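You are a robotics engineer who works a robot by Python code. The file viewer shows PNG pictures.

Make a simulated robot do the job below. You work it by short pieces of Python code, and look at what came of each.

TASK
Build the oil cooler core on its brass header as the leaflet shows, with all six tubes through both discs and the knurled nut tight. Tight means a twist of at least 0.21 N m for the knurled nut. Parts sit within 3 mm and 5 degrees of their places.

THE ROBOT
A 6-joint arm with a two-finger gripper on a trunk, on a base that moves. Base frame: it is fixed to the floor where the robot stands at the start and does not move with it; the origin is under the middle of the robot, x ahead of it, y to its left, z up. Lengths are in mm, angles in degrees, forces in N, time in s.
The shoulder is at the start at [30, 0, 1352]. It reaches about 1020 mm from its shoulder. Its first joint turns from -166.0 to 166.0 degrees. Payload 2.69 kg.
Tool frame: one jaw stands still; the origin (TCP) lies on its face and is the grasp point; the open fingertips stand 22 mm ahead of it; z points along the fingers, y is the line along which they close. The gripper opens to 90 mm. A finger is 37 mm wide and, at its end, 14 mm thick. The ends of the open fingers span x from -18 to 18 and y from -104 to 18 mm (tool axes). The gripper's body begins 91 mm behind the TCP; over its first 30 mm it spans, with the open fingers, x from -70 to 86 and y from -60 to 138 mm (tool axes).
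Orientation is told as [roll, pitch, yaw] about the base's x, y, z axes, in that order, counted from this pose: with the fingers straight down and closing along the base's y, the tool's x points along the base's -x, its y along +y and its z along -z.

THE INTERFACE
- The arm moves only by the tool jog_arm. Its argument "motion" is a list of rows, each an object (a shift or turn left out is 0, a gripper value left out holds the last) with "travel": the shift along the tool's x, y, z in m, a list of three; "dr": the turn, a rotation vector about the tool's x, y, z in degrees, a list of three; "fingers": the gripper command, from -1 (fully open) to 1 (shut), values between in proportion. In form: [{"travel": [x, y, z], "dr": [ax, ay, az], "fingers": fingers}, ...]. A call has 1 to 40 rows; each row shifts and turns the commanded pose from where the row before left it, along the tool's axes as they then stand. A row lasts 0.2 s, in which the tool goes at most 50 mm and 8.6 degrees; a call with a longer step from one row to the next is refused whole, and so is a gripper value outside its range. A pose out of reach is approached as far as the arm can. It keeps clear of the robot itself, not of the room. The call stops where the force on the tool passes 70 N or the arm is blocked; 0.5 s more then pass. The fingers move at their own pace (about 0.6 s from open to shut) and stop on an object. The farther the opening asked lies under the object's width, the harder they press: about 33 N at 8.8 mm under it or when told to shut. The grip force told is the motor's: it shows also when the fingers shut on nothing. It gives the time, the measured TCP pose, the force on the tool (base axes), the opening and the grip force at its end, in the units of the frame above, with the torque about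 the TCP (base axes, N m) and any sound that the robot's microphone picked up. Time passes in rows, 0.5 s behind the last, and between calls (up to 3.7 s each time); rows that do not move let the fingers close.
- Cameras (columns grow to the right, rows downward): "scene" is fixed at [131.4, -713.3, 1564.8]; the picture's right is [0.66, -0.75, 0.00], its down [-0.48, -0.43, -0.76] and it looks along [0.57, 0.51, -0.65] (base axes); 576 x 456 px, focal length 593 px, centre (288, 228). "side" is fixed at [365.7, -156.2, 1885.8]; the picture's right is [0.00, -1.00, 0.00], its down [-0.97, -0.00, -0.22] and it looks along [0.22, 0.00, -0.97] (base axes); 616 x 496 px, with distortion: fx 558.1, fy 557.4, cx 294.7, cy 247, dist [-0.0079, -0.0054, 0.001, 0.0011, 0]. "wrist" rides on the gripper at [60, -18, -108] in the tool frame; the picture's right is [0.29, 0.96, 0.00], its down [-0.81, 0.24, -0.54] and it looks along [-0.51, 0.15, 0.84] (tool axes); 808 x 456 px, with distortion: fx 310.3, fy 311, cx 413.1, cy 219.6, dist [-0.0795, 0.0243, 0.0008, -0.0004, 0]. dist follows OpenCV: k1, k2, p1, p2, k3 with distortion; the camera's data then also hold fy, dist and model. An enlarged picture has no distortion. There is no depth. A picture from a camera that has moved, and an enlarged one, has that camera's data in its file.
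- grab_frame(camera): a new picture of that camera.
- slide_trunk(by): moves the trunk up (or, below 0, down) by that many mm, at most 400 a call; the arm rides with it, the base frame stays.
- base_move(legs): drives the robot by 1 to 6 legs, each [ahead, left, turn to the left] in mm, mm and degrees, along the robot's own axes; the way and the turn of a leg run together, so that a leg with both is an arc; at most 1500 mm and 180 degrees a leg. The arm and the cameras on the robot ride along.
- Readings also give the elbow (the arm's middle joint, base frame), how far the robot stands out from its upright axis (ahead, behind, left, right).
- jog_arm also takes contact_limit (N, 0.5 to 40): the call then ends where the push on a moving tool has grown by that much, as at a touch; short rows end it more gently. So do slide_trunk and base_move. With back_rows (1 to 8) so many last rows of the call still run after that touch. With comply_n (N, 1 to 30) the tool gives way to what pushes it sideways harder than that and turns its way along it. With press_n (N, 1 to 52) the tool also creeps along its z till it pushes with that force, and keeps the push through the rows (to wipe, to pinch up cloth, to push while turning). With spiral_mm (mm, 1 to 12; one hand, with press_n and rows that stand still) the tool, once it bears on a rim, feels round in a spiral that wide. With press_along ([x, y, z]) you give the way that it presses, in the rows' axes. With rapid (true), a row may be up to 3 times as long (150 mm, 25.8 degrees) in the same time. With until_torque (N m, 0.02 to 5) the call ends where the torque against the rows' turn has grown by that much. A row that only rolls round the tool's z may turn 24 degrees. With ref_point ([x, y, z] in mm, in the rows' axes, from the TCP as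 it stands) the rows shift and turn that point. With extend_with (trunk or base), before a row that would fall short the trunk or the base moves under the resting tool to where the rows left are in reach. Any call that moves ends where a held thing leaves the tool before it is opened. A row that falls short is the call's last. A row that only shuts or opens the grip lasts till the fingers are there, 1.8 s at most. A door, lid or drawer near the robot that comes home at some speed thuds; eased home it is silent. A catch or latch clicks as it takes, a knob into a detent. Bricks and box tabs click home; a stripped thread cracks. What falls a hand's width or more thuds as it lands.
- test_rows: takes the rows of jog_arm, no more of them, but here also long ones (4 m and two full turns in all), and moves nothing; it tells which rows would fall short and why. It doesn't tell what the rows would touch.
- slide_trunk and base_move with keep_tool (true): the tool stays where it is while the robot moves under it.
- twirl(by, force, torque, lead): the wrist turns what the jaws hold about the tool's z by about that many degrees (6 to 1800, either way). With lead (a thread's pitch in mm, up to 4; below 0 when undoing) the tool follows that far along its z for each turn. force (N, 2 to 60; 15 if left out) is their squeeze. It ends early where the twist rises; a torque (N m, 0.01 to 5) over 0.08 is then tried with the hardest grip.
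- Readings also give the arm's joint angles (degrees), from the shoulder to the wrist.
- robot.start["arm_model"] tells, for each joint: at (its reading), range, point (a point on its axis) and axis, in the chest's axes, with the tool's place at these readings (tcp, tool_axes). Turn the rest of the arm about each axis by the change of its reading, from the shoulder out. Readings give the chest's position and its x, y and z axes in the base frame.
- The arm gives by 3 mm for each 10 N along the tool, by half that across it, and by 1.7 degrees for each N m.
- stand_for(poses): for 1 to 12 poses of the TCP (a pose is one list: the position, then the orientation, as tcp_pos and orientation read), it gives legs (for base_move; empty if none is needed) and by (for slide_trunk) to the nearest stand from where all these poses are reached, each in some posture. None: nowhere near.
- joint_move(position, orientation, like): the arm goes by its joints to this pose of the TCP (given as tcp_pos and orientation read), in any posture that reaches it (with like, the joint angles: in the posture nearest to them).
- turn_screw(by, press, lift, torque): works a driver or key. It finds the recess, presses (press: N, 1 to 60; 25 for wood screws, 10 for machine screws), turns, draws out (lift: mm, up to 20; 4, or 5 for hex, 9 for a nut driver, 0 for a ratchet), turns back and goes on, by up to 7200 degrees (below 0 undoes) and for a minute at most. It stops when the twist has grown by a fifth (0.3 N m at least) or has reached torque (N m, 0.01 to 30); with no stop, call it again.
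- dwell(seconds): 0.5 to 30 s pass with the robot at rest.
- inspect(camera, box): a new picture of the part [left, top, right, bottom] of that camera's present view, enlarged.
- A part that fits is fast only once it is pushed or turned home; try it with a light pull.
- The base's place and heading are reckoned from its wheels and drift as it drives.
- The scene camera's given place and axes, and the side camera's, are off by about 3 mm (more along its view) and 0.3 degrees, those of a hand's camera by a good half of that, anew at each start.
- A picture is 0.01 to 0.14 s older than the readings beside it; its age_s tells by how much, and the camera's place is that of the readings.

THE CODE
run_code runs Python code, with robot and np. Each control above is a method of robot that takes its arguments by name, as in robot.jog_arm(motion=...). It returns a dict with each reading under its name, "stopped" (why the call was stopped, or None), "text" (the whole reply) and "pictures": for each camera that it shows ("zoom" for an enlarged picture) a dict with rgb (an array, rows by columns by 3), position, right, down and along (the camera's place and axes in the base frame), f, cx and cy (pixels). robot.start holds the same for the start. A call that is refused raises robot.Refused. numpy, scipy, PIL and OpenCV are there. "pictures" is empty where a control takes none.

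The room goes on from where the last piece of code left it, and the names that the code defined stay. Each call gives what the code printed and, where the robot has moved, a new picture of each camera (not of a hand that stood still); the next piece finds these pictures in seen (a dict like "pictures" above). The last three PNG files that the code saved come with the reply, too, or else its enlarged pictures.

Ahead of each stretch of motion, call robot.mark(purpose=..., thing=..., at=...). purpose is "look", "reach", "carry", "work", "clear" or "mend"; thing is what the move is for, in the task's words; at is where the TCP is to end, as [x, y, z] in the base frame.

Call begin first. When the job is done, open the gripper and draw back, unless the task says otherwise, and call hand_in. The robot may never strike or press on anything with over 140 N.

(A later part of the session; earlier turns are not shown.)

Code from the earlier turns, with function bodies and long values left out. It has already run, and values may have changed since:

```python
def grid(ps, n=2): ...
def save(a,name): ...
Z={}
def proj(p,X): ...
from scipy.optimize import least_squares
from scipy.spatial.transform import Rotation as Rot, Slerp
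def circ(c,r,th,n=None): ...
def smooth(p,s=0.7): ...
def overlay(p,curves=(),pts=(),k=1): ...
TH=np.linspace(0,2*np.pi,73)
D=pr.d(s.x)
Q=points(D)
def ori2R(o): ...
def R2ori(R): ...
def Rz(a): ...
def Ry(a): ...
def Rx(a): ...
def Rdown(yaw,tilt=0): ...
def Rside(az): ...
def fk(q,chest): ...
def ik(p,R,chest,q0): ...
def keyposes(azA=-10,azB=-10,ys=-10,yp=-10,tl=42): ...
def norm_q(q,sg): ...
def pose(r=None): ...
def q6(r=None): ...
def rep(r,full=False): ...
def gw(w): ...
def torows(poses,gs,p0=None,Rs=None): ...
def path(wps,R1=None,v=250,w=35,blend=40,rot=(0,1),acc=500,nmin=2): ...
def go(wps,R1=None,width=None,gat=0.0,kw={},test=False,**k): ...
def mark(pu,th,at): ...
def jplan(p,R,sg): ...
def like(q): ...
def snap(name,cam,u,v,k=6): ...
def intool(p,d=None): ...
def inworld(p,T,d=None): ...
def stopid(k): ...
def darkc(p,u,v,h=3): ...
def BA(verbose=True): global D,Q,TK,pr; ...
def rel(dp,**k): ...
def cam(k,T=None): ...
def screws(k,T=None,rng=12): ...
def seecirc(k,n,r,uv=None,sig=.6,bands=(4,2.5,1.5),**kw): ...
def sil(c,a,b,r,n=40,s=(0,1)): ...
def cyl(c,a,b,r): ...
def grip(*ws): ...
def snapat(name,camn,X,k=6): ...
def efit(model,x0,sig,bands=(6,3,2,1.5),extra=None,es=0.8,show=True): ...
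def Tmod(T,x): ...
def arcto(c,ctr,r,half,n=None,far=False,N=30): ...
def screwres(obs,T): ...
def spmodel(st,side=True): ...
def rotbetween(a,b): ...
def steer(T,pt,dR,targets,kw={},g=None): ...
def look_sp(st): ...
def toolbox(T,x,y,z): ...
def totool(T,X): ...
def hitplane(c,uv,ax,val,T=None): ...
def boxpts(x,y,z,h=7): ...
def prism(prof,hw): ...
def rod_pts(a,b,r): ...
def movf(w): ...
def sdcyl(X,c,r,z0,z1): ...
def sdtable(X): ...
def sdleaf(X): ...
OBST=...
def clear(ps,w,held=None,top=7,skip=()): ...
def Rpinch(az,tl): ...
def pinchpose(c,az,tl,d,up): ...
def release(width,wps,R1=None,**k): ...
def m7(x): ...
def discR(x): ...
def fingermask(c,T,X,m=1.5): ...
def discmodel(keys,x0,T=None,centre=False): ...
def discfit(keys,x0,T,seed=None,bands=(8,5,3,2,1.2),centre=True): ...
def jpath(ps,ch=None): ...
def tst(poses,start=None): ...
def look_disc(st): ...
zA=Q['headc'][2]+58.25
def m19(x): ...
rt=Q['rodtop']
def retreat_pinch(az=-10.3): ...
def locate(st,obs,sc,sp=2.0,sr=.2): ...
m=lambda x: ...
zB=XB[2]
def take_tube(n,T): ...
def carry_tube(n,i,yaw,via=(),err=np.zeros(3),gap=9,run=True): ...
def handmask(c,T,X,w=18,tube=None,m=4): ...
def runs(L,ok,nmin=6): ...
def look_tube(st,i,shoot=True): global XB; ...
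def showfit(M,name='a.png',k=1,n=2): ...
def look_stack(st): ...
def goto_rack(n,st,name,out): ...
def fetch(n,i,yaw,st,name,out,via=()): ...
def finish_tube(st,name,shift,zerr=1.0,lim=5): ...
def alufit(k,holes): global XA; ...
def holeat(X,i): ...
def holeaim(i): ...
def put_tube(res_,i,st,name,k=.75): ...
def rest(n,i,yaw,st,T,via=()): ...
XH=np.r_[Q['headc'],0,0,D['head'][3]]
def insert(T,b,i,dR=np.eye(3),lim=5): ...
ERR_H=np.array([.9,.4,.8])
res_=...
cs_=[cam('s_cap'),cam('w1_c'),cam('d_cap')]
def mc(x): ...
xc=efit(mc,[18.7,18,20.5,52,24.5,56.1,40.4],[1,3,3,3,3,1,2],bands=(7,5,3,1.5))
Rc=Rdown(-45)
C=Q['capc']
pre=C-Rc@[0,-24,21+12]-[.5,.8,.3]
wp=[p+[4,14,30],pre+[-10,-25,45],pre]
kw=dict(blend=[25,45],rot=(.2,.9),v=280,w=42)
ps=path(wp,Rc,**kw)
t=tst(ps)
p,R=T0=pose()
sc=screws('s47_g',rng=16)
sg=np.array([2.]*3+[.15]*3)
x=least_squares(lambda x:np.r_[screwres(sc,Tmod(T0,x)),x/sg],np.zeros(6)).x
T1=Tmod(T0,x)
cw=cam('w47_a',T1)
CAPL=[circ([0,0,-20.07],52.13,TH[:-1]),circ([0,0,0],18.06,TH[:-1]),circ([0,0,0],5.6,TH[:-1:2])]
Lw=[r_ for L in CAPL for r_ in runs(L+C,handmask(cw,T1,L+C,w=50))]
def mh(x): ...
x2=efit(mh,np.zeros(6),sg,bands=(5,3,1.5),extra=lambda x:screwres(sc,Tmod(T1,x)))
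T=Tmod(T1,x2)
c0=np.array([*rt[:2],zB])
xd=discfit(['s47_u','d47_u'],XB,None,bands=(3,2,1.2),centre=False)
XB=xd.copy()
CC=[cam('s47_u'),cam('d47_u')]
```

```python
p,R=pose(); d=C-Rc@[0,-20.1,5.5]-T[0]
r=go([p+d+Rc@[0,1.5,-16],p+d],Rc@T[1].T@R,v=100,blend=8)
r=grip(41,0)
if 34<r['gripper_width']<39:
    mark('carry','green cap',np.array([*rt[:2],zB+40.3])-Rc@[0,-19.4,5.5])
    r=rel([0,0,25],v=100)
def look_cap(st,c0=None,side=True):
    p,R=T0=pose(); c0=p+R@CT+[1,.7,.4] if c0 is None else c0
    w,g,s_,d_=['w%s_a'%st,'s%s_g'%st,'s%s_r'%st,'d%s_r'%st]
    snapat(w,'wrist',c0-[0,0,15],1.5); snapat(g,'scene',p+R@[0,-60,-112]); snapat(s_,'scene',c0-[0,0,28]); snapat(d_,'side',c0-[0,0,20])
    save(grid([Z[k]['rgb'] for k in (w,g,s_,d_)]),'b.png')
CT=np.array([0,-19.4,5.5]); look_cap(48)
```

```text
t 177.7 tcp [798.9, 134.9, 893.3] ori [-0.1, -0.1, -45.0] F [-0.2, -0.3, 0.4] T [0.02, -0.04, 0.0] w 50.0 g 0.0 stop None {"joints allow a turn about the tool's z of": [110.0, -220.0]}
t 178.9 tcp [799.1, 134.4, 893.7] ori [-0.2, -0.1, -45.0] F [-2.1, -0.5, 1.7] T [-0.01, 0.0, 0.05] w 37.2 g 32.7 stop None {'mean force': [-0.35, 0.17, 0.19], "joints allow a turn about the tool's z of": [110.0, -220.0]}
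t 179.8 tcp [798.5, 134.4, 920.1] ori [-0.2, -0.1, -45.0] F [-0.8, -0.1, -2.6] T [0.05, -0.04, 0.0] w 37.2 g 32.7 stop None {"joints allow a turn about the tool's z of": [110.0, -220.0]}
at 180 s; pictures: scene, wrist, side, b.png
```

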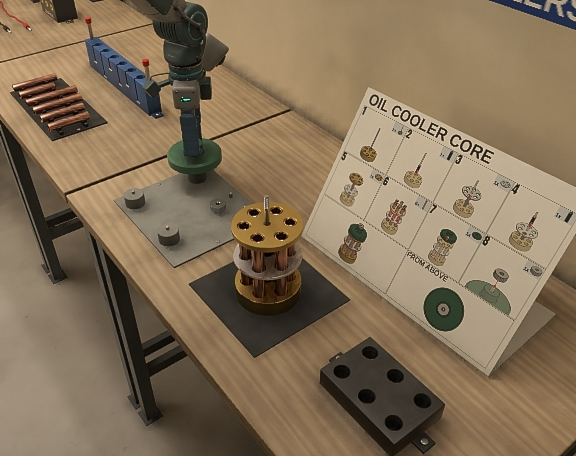

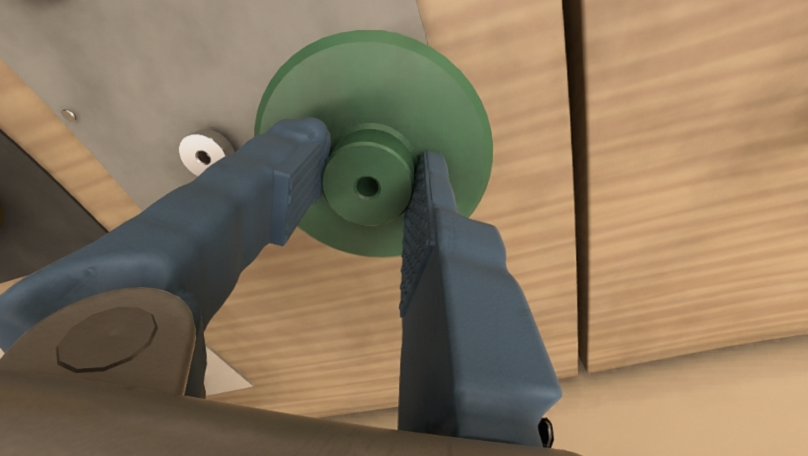

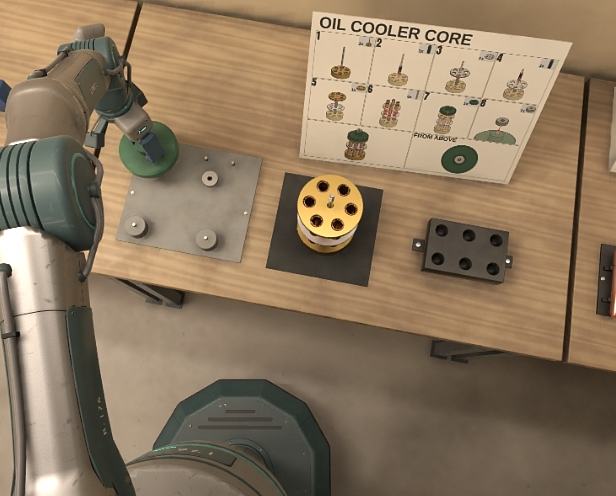

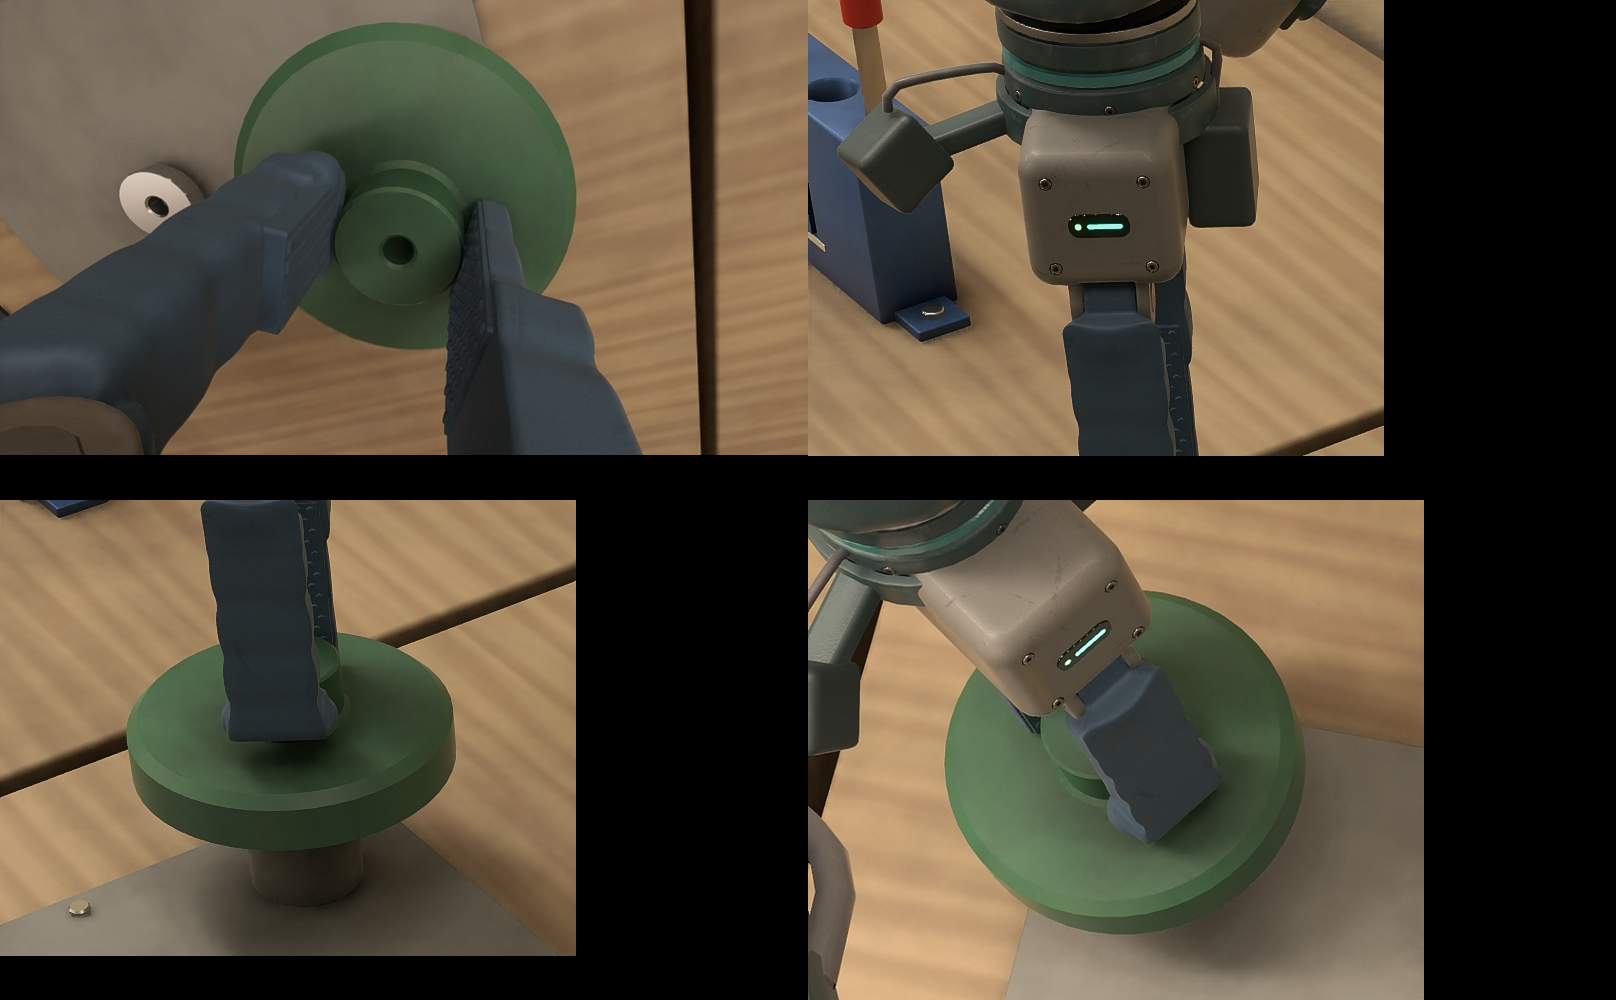

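```python
OBST.pop('cap'); OBST.pop('knob')
TI=(np.zeros(3),np.eye(3))
def cap_in_tool(k):
    c=intool(Z[k],D['wrist']); smooth(c); F=np.diag([1,-1,-1.])
    put=lambda L,x:x[:3]+L@(Rot.from_rotvec(np.radians([x[3],x[4],0])).as_matrix()@F).T
    x0=np.r_[CT,0,0]; Ls=[r_ for L in CAPL for r_ in runs(L,handmask(c,TI,put(L,x0),w=37))]
    x=efit(lambda x:[(c,put(L,x)) for L in Ls],x0,[2,2,2,2,2],bands=(6,4,2,1.2)); return x,put
xc,putc=cap_in_tool('w48_a'); CT=xc[:3]
p,R=pose(); tgt=rt+[0,0,40.3+9]-R@CT-ERR_H
HC=np.r_[circ(CT+[0,0,40.3],56,TH),circ(CT+[0,0,40.3],30,TH),circ(CT+[0,0,24],56,TH)]
wp=[p+[-25,-70,150],tgt+[25,60,16],tgt]; kw=dict(blend=[90,40],v=240)
ps=path(wp,None,**kw); clear(ps,37,HC,top=3); print(tst(ps))
r=go(wp,**kw)
look_cap(49); snapat('w49_b','wrist',Q['nutc'],3)
c=cam('w49_b'); save(overlay(c,[circ(Q['nutc'],15.68,TH)]),'a.png')
```

```text
curves [(11, -0.06), (24, 0.03), (23, 0.26), (21, 0.04), (28, -0.17)]
x [ -0.15 -19.56   5.42  -0.03  -0.04] sd [0.05 0.05 0.12 0.18 0.11]
14 rows; [(14.9, ('held', 'rod'), 11), (36.0, ('fix', 'rod'), 13), (38.4, ('mov', 'rod'), 12)]
every row is in reach
t 183.7 tcp [659.1, -203.8, 1077.3] ori [-0.1, -0.1, -45.0] F [-0.1, -0.5, -2.4] T [0.0, -0.06, 0.01] w 37.2 g 32.9 stop None {"joints allow a turn about the tool's z of": [140.0, -190.0]}
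at 184 s; pictures: scene, wrist, side, b.png, a.png
```

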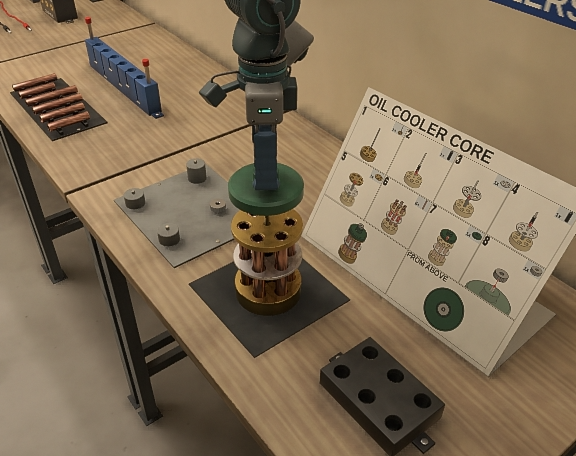

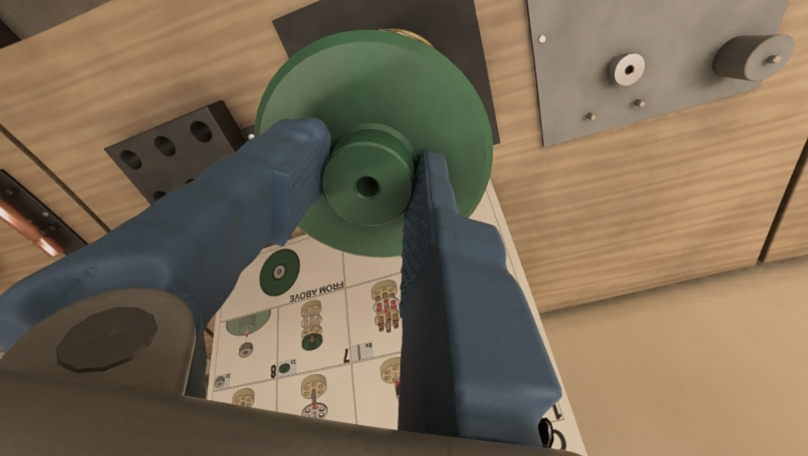

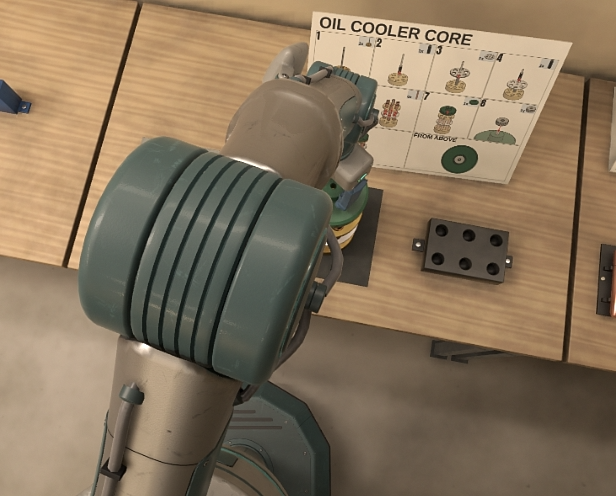

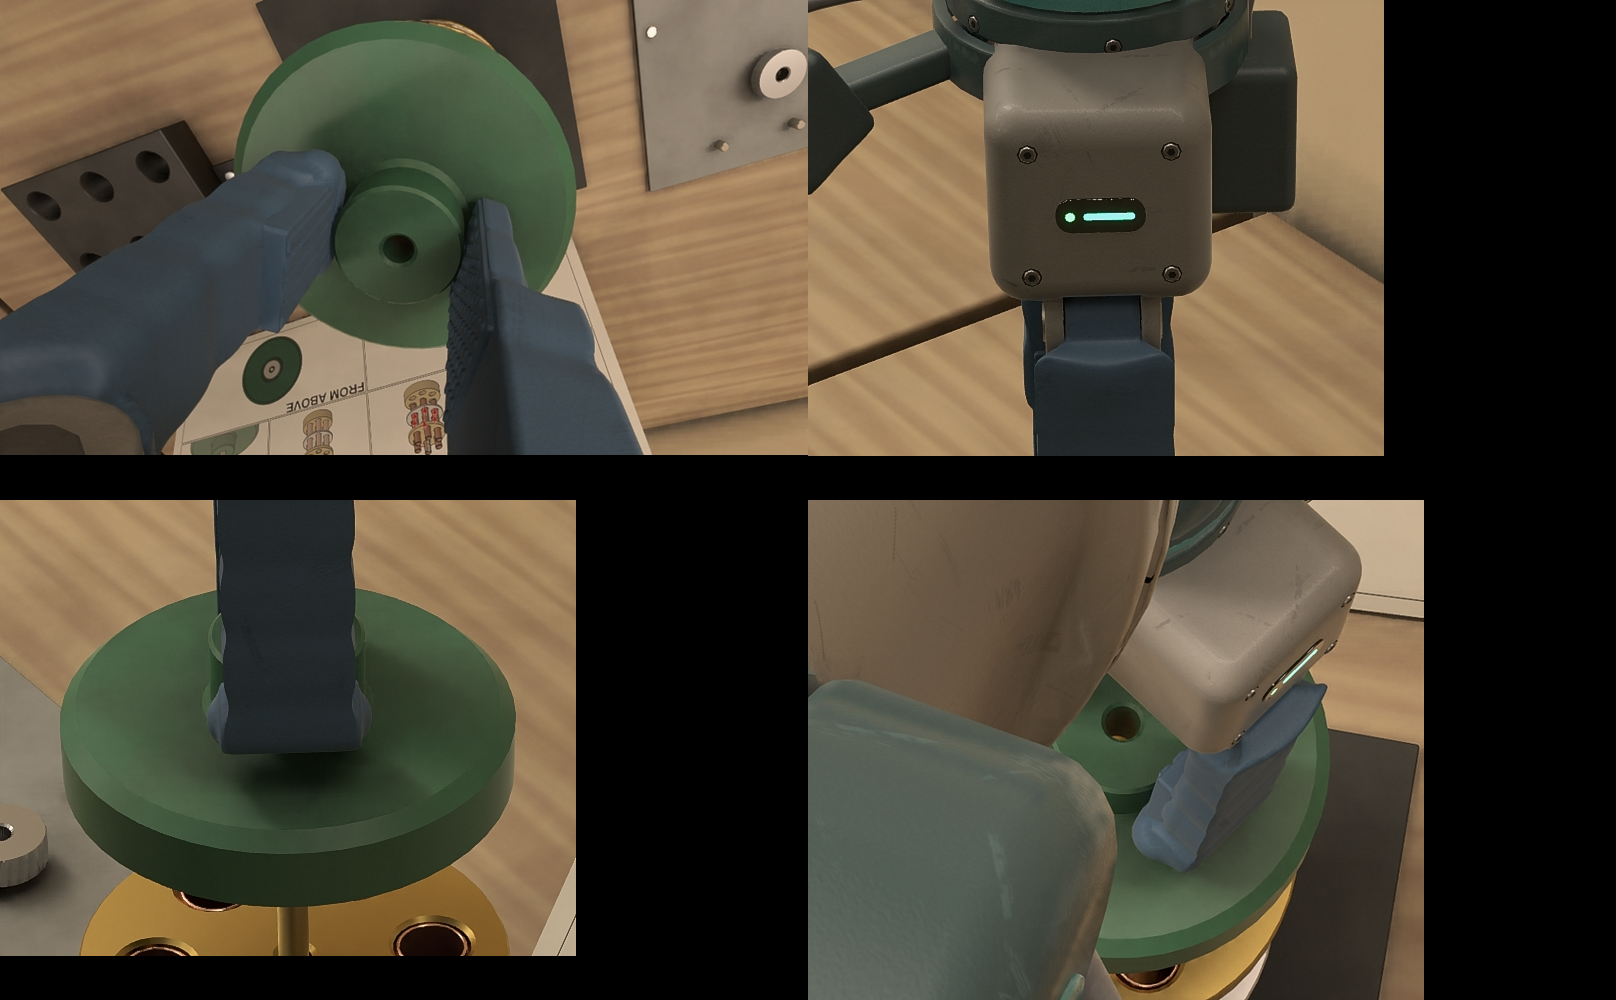

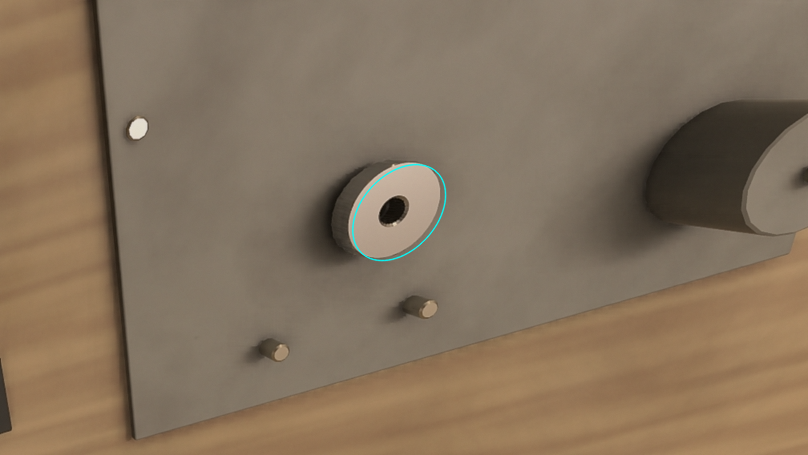

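```python
def capfit(st,c0,hole=True):
    cs,cd=cam('s%s_r'%st),cam('d%s_r'%st); smooth(cs); smooth(cd)
    def m(x):
        n=Rot.from_rotvec(np.radians([x[3],x[4],0])).as_matrix()[:,2]; a=x[:3]
        M=[(cs,arcto(cs,a-n*40.19,56.12,82,n,N=60)),(cs,arcto(cs,a-n*24.16,56.12,110,n,N=60)),(cs,arcto(cs,a-n*20.07,52.13,(-160,-130),n,N=15)),(cs,arcto(cs,a-n*20.07,52.13,(130,160),n,N=15))]
        M+=[(cd,arcto(cd,a-n*20.07,52.13,(15,100),n)),(cd,arcto(cd,a-n*24.16,56.12,(15,100),n))]
        if hole: M+=[(cd,circ(a,5.6,TH[:-1:2],n))]
        return M
    x=efit(m,[*c0,0,0],[3,3,3,1,1],bands=(7,4,2,1.2)); showfit(m(x))
    n=Rot.from_rotvec(np.radians([x[3],x[4],0])).as_matrix()[:,2]; return x[:3],n
ob=[seecirc('w49_b','nutc',15.68,bands=(7,4,2,1.5),sig=.4)]; T=locate(49,ob,screws('s49_g',rng=18),sr=.12); c0=T[0]+T[1]@CT; print(c0-rt)
a,n=capfit(49,c0); b=a-n*40.3; print('top',a-rt,'bottom',b-rt)
```

```text
w49_b nutc [-1.73 -1.5   0.  ] 15.54 [393.74 211.43] 0.12 119
screws s49_g shift [ 3.5 -6.5] local [[0.2, 0.1], [-0.2, 0.3], [0.2, -0.1], [0.0, -0.2]] score [0.3  0.33 0.31 0.31]
hand err [1.42 0.51 0.86 0.08 0.02 0.01] res 0.3
[ 0.96  1.07 46.66]
curves [(59, -0.18), (59, -0.02), (15, -0.05), (15, -0.04), (30, 0.01), (30, -0.05), (32, 0.0)]
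x [ 646.62 -217.52 1072.6    -0.01    0.1 ] sd [0.03 0.03 0.04 0.05 0.05]
top [ 0.78  0.78 46.49] bottom [0.71 0.77 6.19]
at 184 s; pictures: a.png
```

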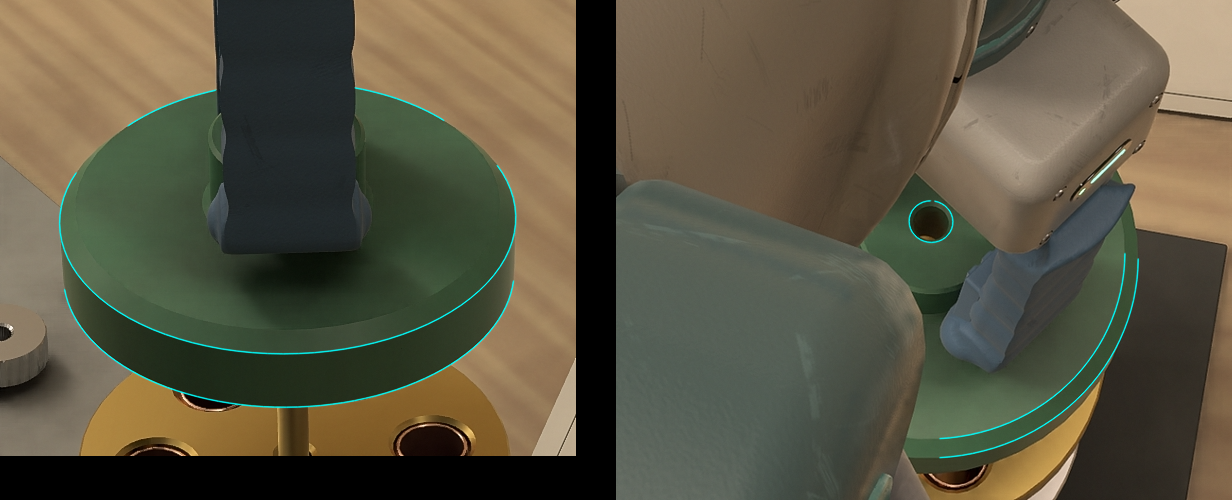

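```python
zs=[rt[2]+4,rt[2]+1.5,rt[2]-1,rt[2]-4]+list(np.linspace(rt[2]-8,zB+4,10))+[zB+1.8,zB+.4,zB-.7]
r=steer(T,b,np.eye(3),[[rt[0]+.15,rt[1]+.15,z] for z in zs],kw=dict(contact_limit=6))
look_cap(50); p,R=pose(); a,n=capfit(50,np.array([*rt[:2],p[2]+.8-CT[2]]),hole=False); print('top',a-[*rt[:2],zB],n)
```

```text
t 187.6 tcp [658.3, -204.3, 1017.7] ori [-0.1, -0.1, -45.0] F [-0.2, 0.1, -2.2] T [0.02, -0.03, 0.01] w 37.2 g 32.9 stop None {"joints allow a turn about the tool's z of": [140.0, -190.0]}
curves [(60, -0.11), (57, 0.08), (15, -0.03), (15, -0.06), (23, -0.01), (22, 0.04)]
x [ 646.38 -218.36 1012.46   -0.02    0.12] sd [0.04 0.04 0.05 0.06 0.06]
top [ 0.54 -0.06 40.11] [0. 0. 1.]
at 188 s; pictures: scene, wrist, side, b.png, a.png
```

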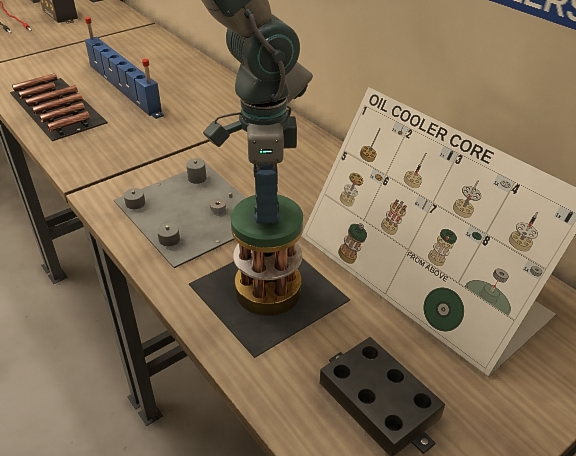

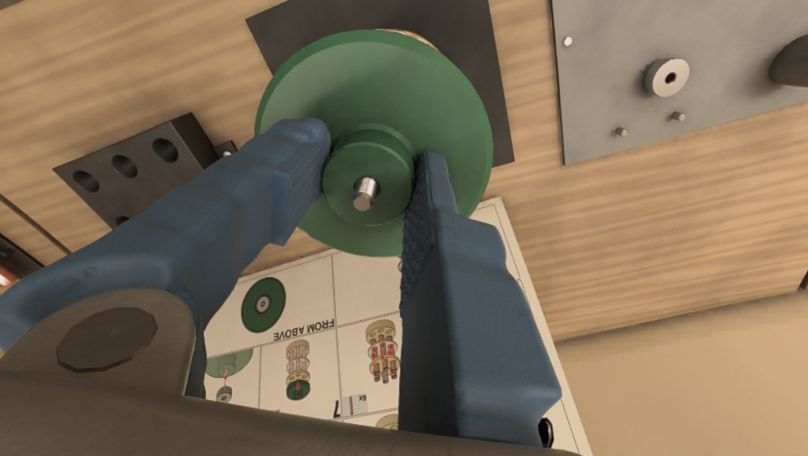

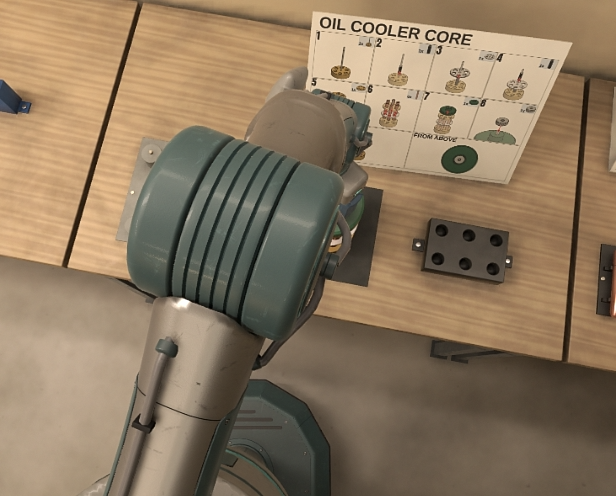

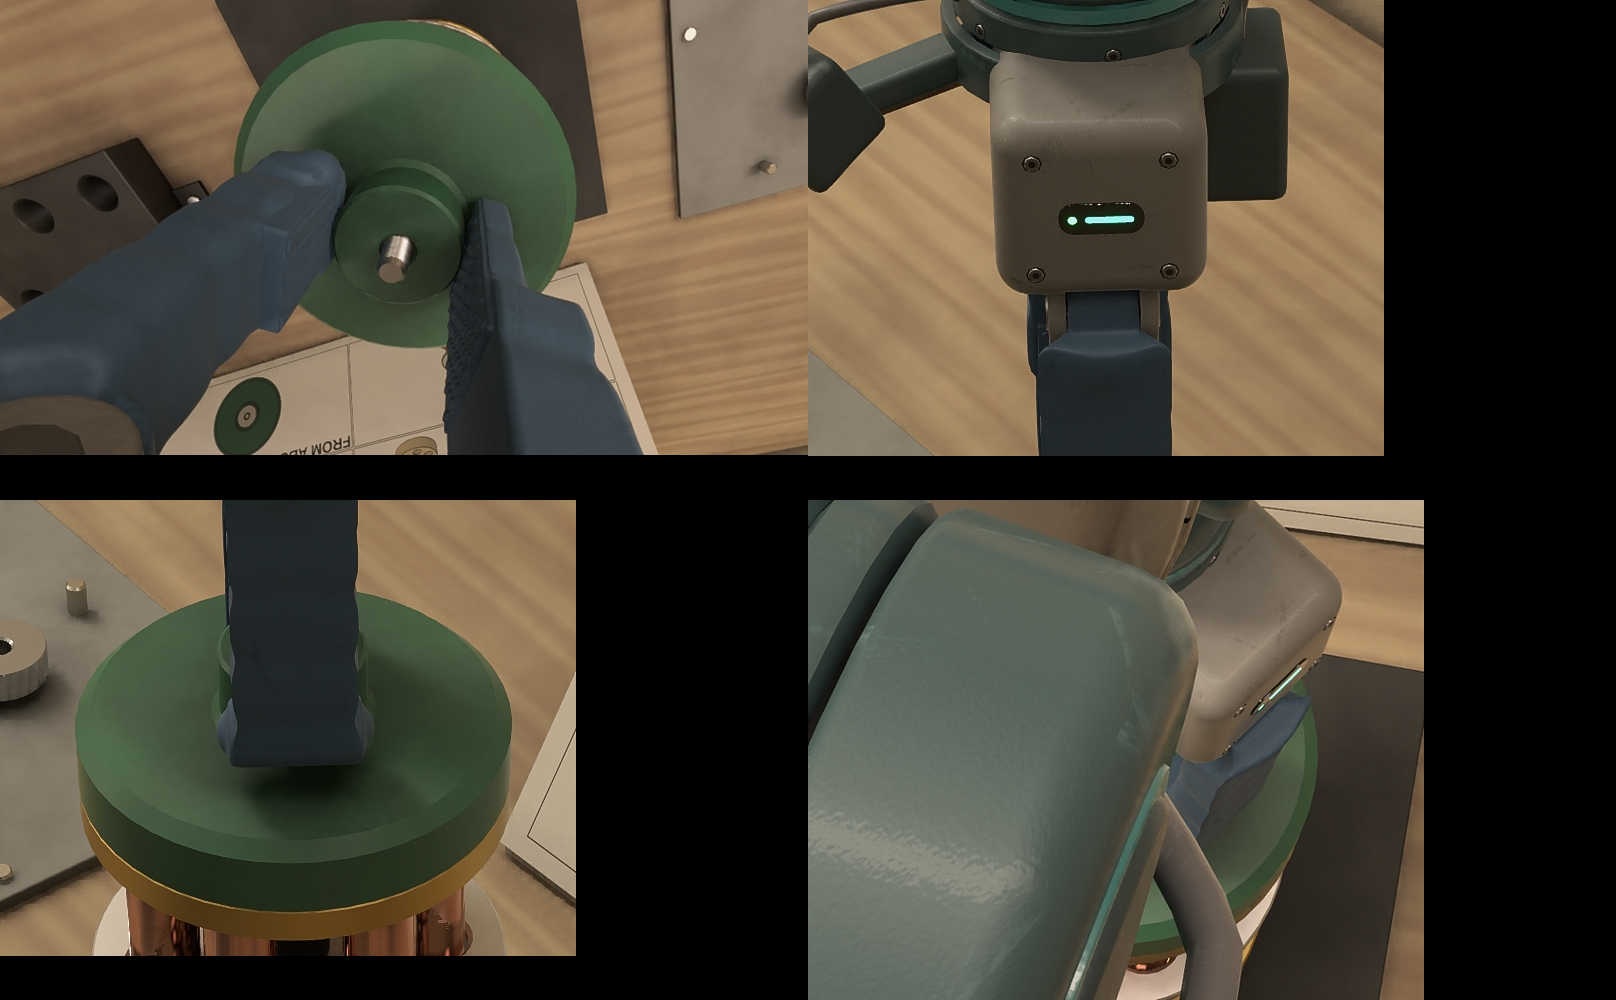

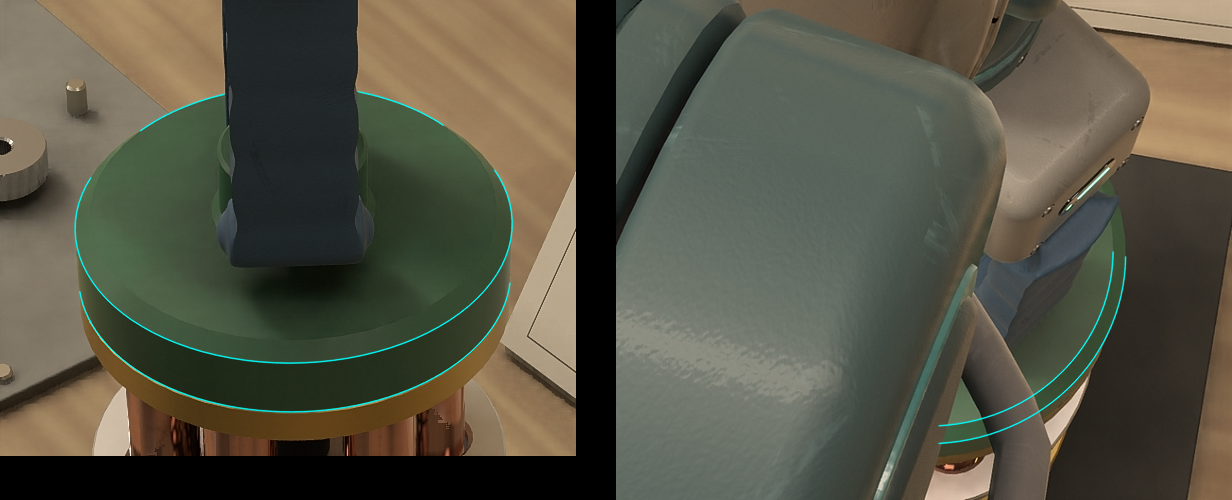

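```python
def gridover(k,T,xpl,ys,zs,ctr,h=70,kk=6):
    c=cam(k); cv=[T[0]+np.array([[xpl,y,zs[0]],[xpl,y,zs[-1]]])@T[1].T for y in ys]+[T[0]+np.array([[xpl,ys[0],z],[xpl,ys[-1],z]])@T[1].T for z in zs]
    c=dict(c); c['rgb']=(255*(c['rgb']/255.)**.55).astype(np.uint8)
    im=overlay(c,cv,k=kk); u,v=(proj(c,T[0]+T[1]@ctr)[0]*kk).astype(int); return im[max(v-h*kk,0):v+h*kk,max(u-h*kk,0):u+h*kk]
T43=(Z['s43_u']['tool'][0]+[1.1,.5,1.0],Z['s43_u']['tool'][1])
ims=[gridover('s26_r',TK['26'],13,[-47,-37,-27],[0,10,20],[13,-33,10]),gridover('s43_u',T43,-13,[-47,-37,-27],[0,10,20],[-13,-33,10]),gridover('s28_r',TK['28'],13,[-39.4,-29.4,-19.4],[0,10,20],[13,-25,10]),gridover('s7_g',TK['7'],-13,[-33,-23,-13],[0,10,20],[-13,-20,8])]
save(grid(ims),'a.png')
CC=[cam('w2_a'),cam('w1_a'),cam('s_nut')]; N=Q['nutc']
for c in CC: smooth(c)
mn=lambda x:[(c,X) for c in CC for X in sil(c,N-[0,0,2],N-[0,0,9],x[0],n=10)+[arcto(c,N-[0,0,x[1]],x[0],70)]]
xn=efit(mn,[16.1,11],[1,2],bands=(4,3,1.5)); showfit(mn(xn),'b.png')
```

```text
Traceback (most recent call last):
  File "code76", line 7, in <module>
    ims=[gridover('s26_r',TK['26'],13,[-47,-37,-27],[0,10,20],[13,-33,10]),gridover('s43_u',T43,-13,[-47,-37,-27],[0,10,20],[-13,-33,10]),gridover('s28_r',TK['28'],13,[-39.4,-29.4,-19.4],[0,10,20],[13,-25,10]),gridover('s7_g',TK['7'],-13,[-33,-23,-13],[0,10,20],[-13,-20,8])]
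                                                                                                                                                                                                                                  ~~^^^^^
KeyError: '7'
at 188 s; pictures: none, as the robot has not moved
```

```python
T7=Tmod(Z['s7_g']['tool'],np.array([.84,.92,-1.2,0,0,0]))
ims=[gridover('s26_r',TK['26'],13,[-47,-37,-27],[0,10,20],[13,-33,10]),gridover('s43_u',T43,-13,[-47,-37,-27],[0,10,20],[-13,-33,10]),gridover('s28_r',TK['28'],13,[-39.4,-29.4,-19.4],[0,10,20],[13,-25,10]),gridover('s7_g',T7,-13,[-33,-23,-13],[0,10,20],[-13,-20,8])]
save(grid(ims),'a.png')
CC=[cam('w2_a'),cam('w1_a'),cam('s_nut')]; N=Q['nutc']
for c in CC: smooth(c)
mn=lambda x:[(c,X) for c in CC for X in sil(c,N-[0,0,2],N-[0,0,9],x[0],n=10)+[arcto(c,N-[0,0,x[1]],x[0],70)]]
xn=efit(mn,[16.1,11],[1,2],bands=(4,3,1.5)); showfit(mn(xn),'b.png')
```

```text
curves [(9, -0.04), (4, 0.31), (29, 0.06), (5, 0.28), (1, -1.53), (29, -0.34), (8, -0.16), (8, -0.4), (30, 0.19)]
x [15.75 10.96] sd [0.03 0.05]
at 188 s; pictures: a.png, b.png
```

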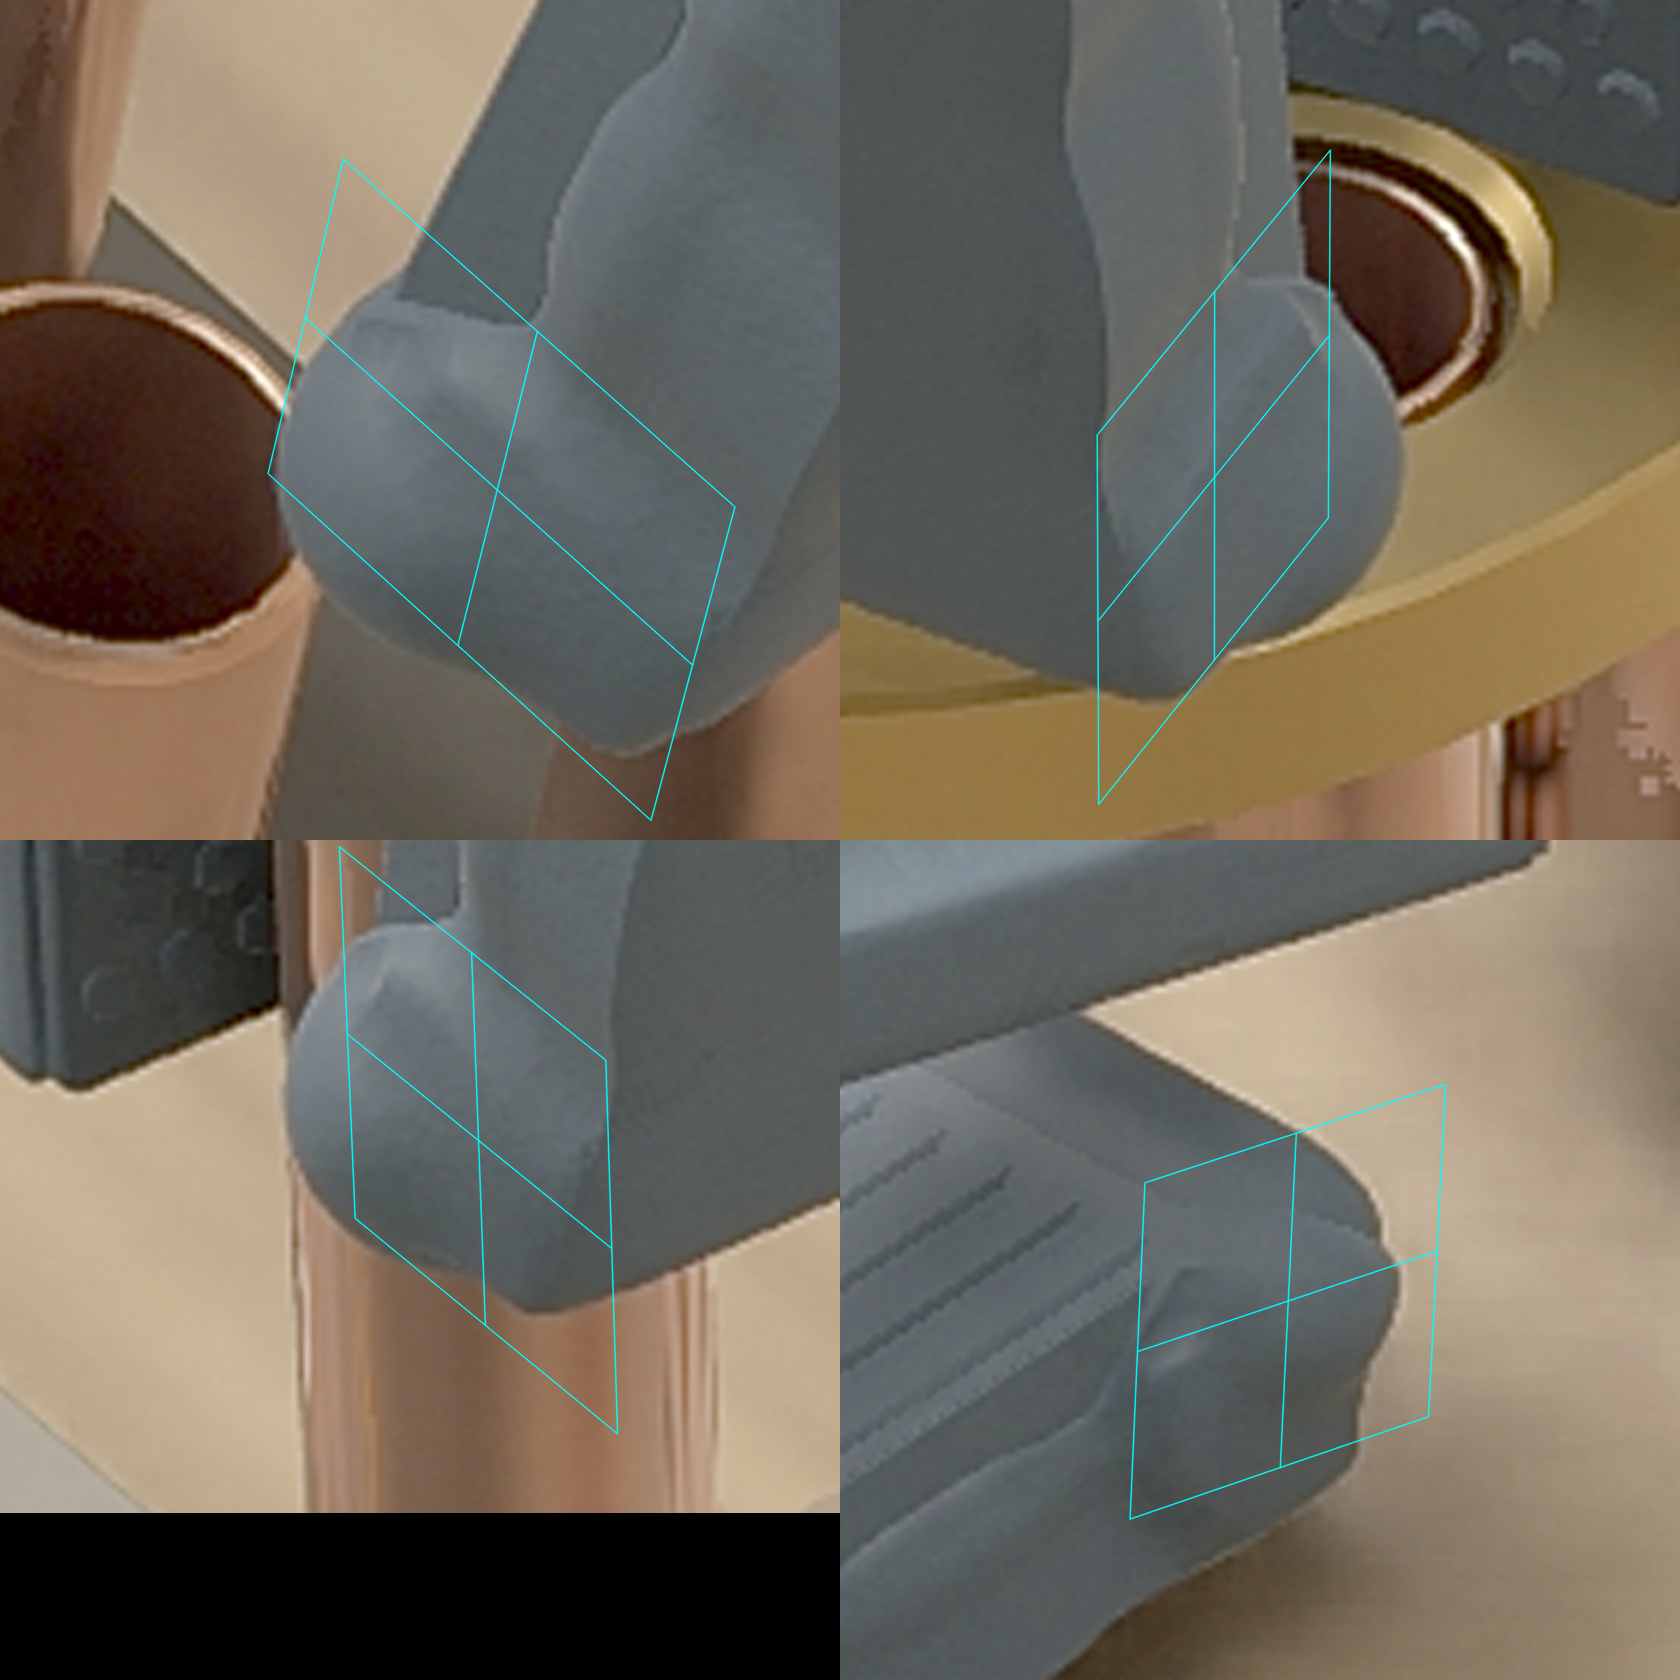

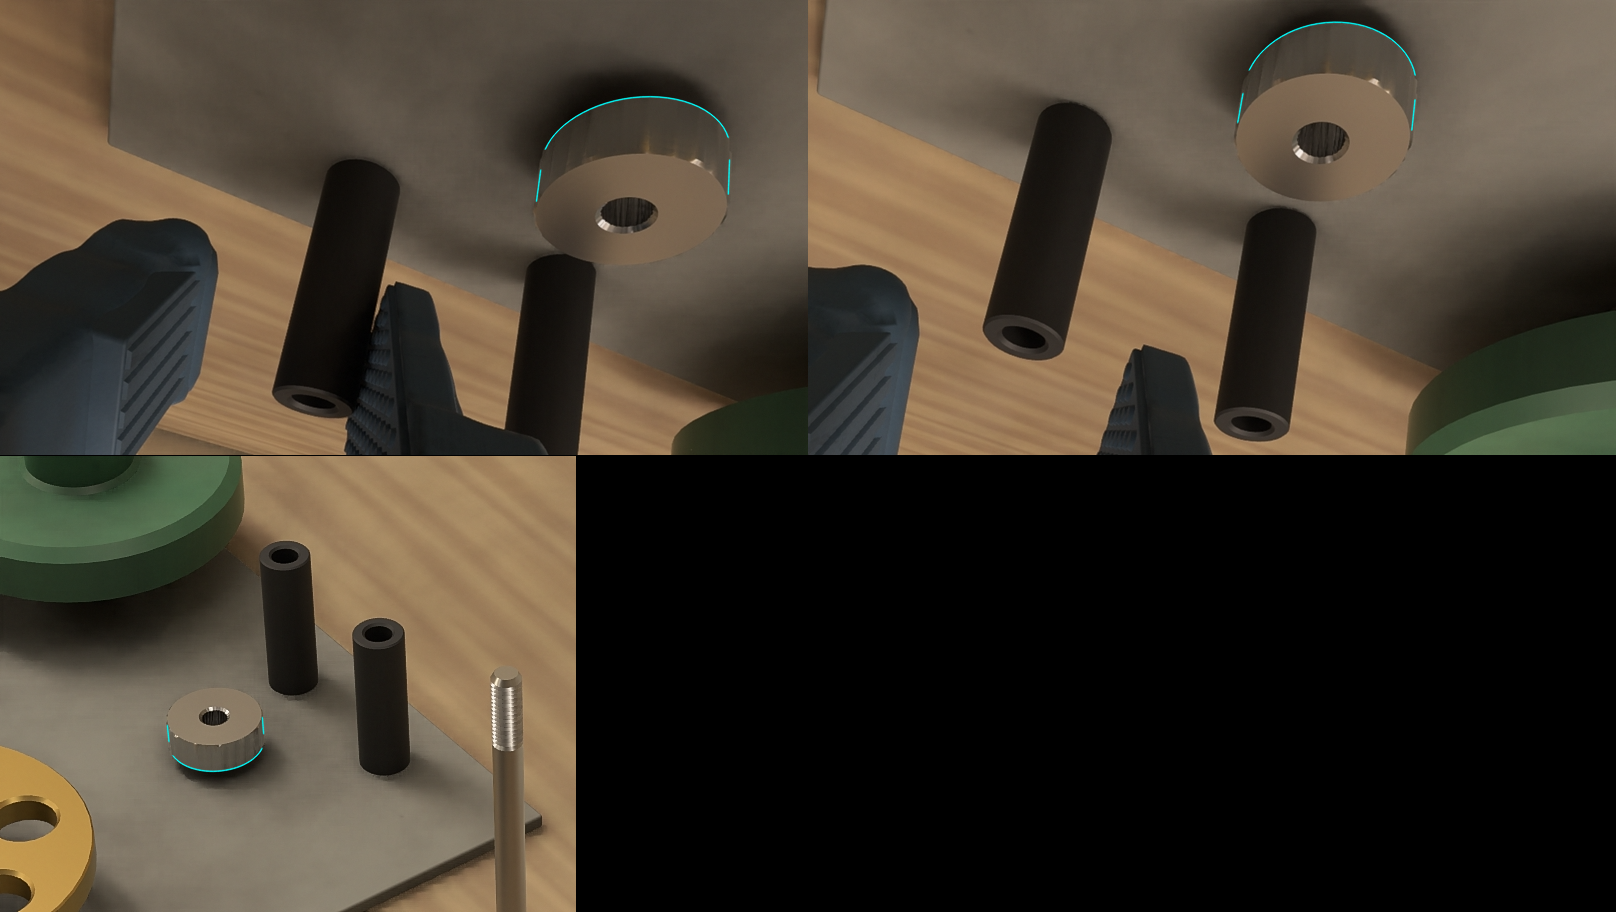

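```python
zC=zB+40.1
OBST['cap']=(Q['headc'],56.3,zB,zB+20); OBST['knob']=(Q['headc'],19,zB,zC); OBST['pin1']=(Q['sp1'],3.6,820,835); OBST['pin2']=(Q['sp2'],3.6,820,835); OBST['pedC']=(Q['capc'],20,820,855)
p,R=pose(); up=p+R@[0,4,-42]
mark('clear','green cap',up)
r=release(46,[p+R@[0,3.5,-6],up],blend=5)
Rn=Rdown(-10); N=Q['nutc']; p,R=pose(); pre=N-Rn@[0,-20.5,21+12]-[1,.6,.2]
wp=[p+[30,105,0],pre+[0,-5,50],pre]; kw=dict(blend=[50,40],rot=(.15,.9),v=260,w=42)
ps=path(wp,Rn,**kw); clear(ps,46,top=5); print(tst(ps))
mark('reach','knurled nut',N-Rn@[0,-16.8,11])
r=go(wp,Rn,width=42,gat=.4,**kw)
p,R=T0=pose(); snapat('w51_a','wrist',N,3); snapat('s51_g','scene',p+R@[0,-60,-112]); smooth(Z['w51_a'])
sc=screws('s51_g',rng=16); x=least_squares(lambda x:np.r_[screwres(sc,Tmod(T0,x)),x/sg],np.zeros(6)).x; T1=Tmod(T0,x)
def mh(x): c=cam('w51_a',Tmod(T1,x)); return [(c,circ(N,15.62,TH[:-1]))]
x2=efit(mh,np.zeros(6),sg,bands=(9,5,3,1.5),extra=lambda x:screwres(sc,Tmod(T1,x))); T=Tmod(T1,x2); print(x+x2,totool(T,N)); showfit(mh(x2),'c.png')
snapat('s51_r','scene',np.array([*rt[:2],zC-22])); snapat('d51_r','side',np.array([*rt[:2],zC-15]))
CAPC,n=capfit(51,np.array([*rt[:2],zC]),hole=False); print('cap',CAPC-[*rt[:2],zB],n)
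```

```text
t 189.1 tcp [662.6, -202.5, 1060.7] ori [-0.1, 0.0, -45.0] F [-0.2, 0.2, 0.2] T [-0.02, 0.01, 0.02] w 46.0 g 0.0 stop None {"joints allow a turn about the tool's z of": [140.0, -190.0]}
11 rows; [(12.6, ('fix', 'nut'), 10), (15.5, ('mov', 'rod'), 2), (20.1, ('mov', 'nut'), 10), (27.6, ('mov', 'pin2'), 10), (27.8, ('fix', 'pin1'), 10)]
every row is in reach
t 192.3 tcp [744.6, 31.0, 870.7] ori [0.0, -0.1, -10.1] F [0.1, 0.9, -0.4] T [0.01, 0.03, -0.02] w 41.9 g 0.0 stop None {"joints allow a turn about the tool's z of": [160.0, -180.0]}
screws s51_g shift [-0.5 -1. ] local [[0.1, 0.0], [0.0, -0.1], [0.3, -0.1], [0.5, -0.4]] score [0.36 0.33 0.36 0.36]
curves [(66, -0.1)]
x [-0.15  0.1   0.16  0.08  0.01  0.05] sd [0.09 0.03 0.17 0.06 0.04 0.12]
[ 0.66  1.17 -0.31  0.08  0.02  0.08] [ -1.39 -22.15  31.51]
curves [(59, -0.09), (59, 0.01), (15, -0.05), (15, -0.05), (30, -0.04), (29, -0.03)]
x [ 646.31 -218.18 1012.46   -0.04    0.07] sd [0.04 0.04 0.04 0.06 0.06]
cap [ 0.47  0.11 40.1 ] [0. 0. 1.]
at 192 s; pictures: scene, wrist, side, c.png, a.png
```

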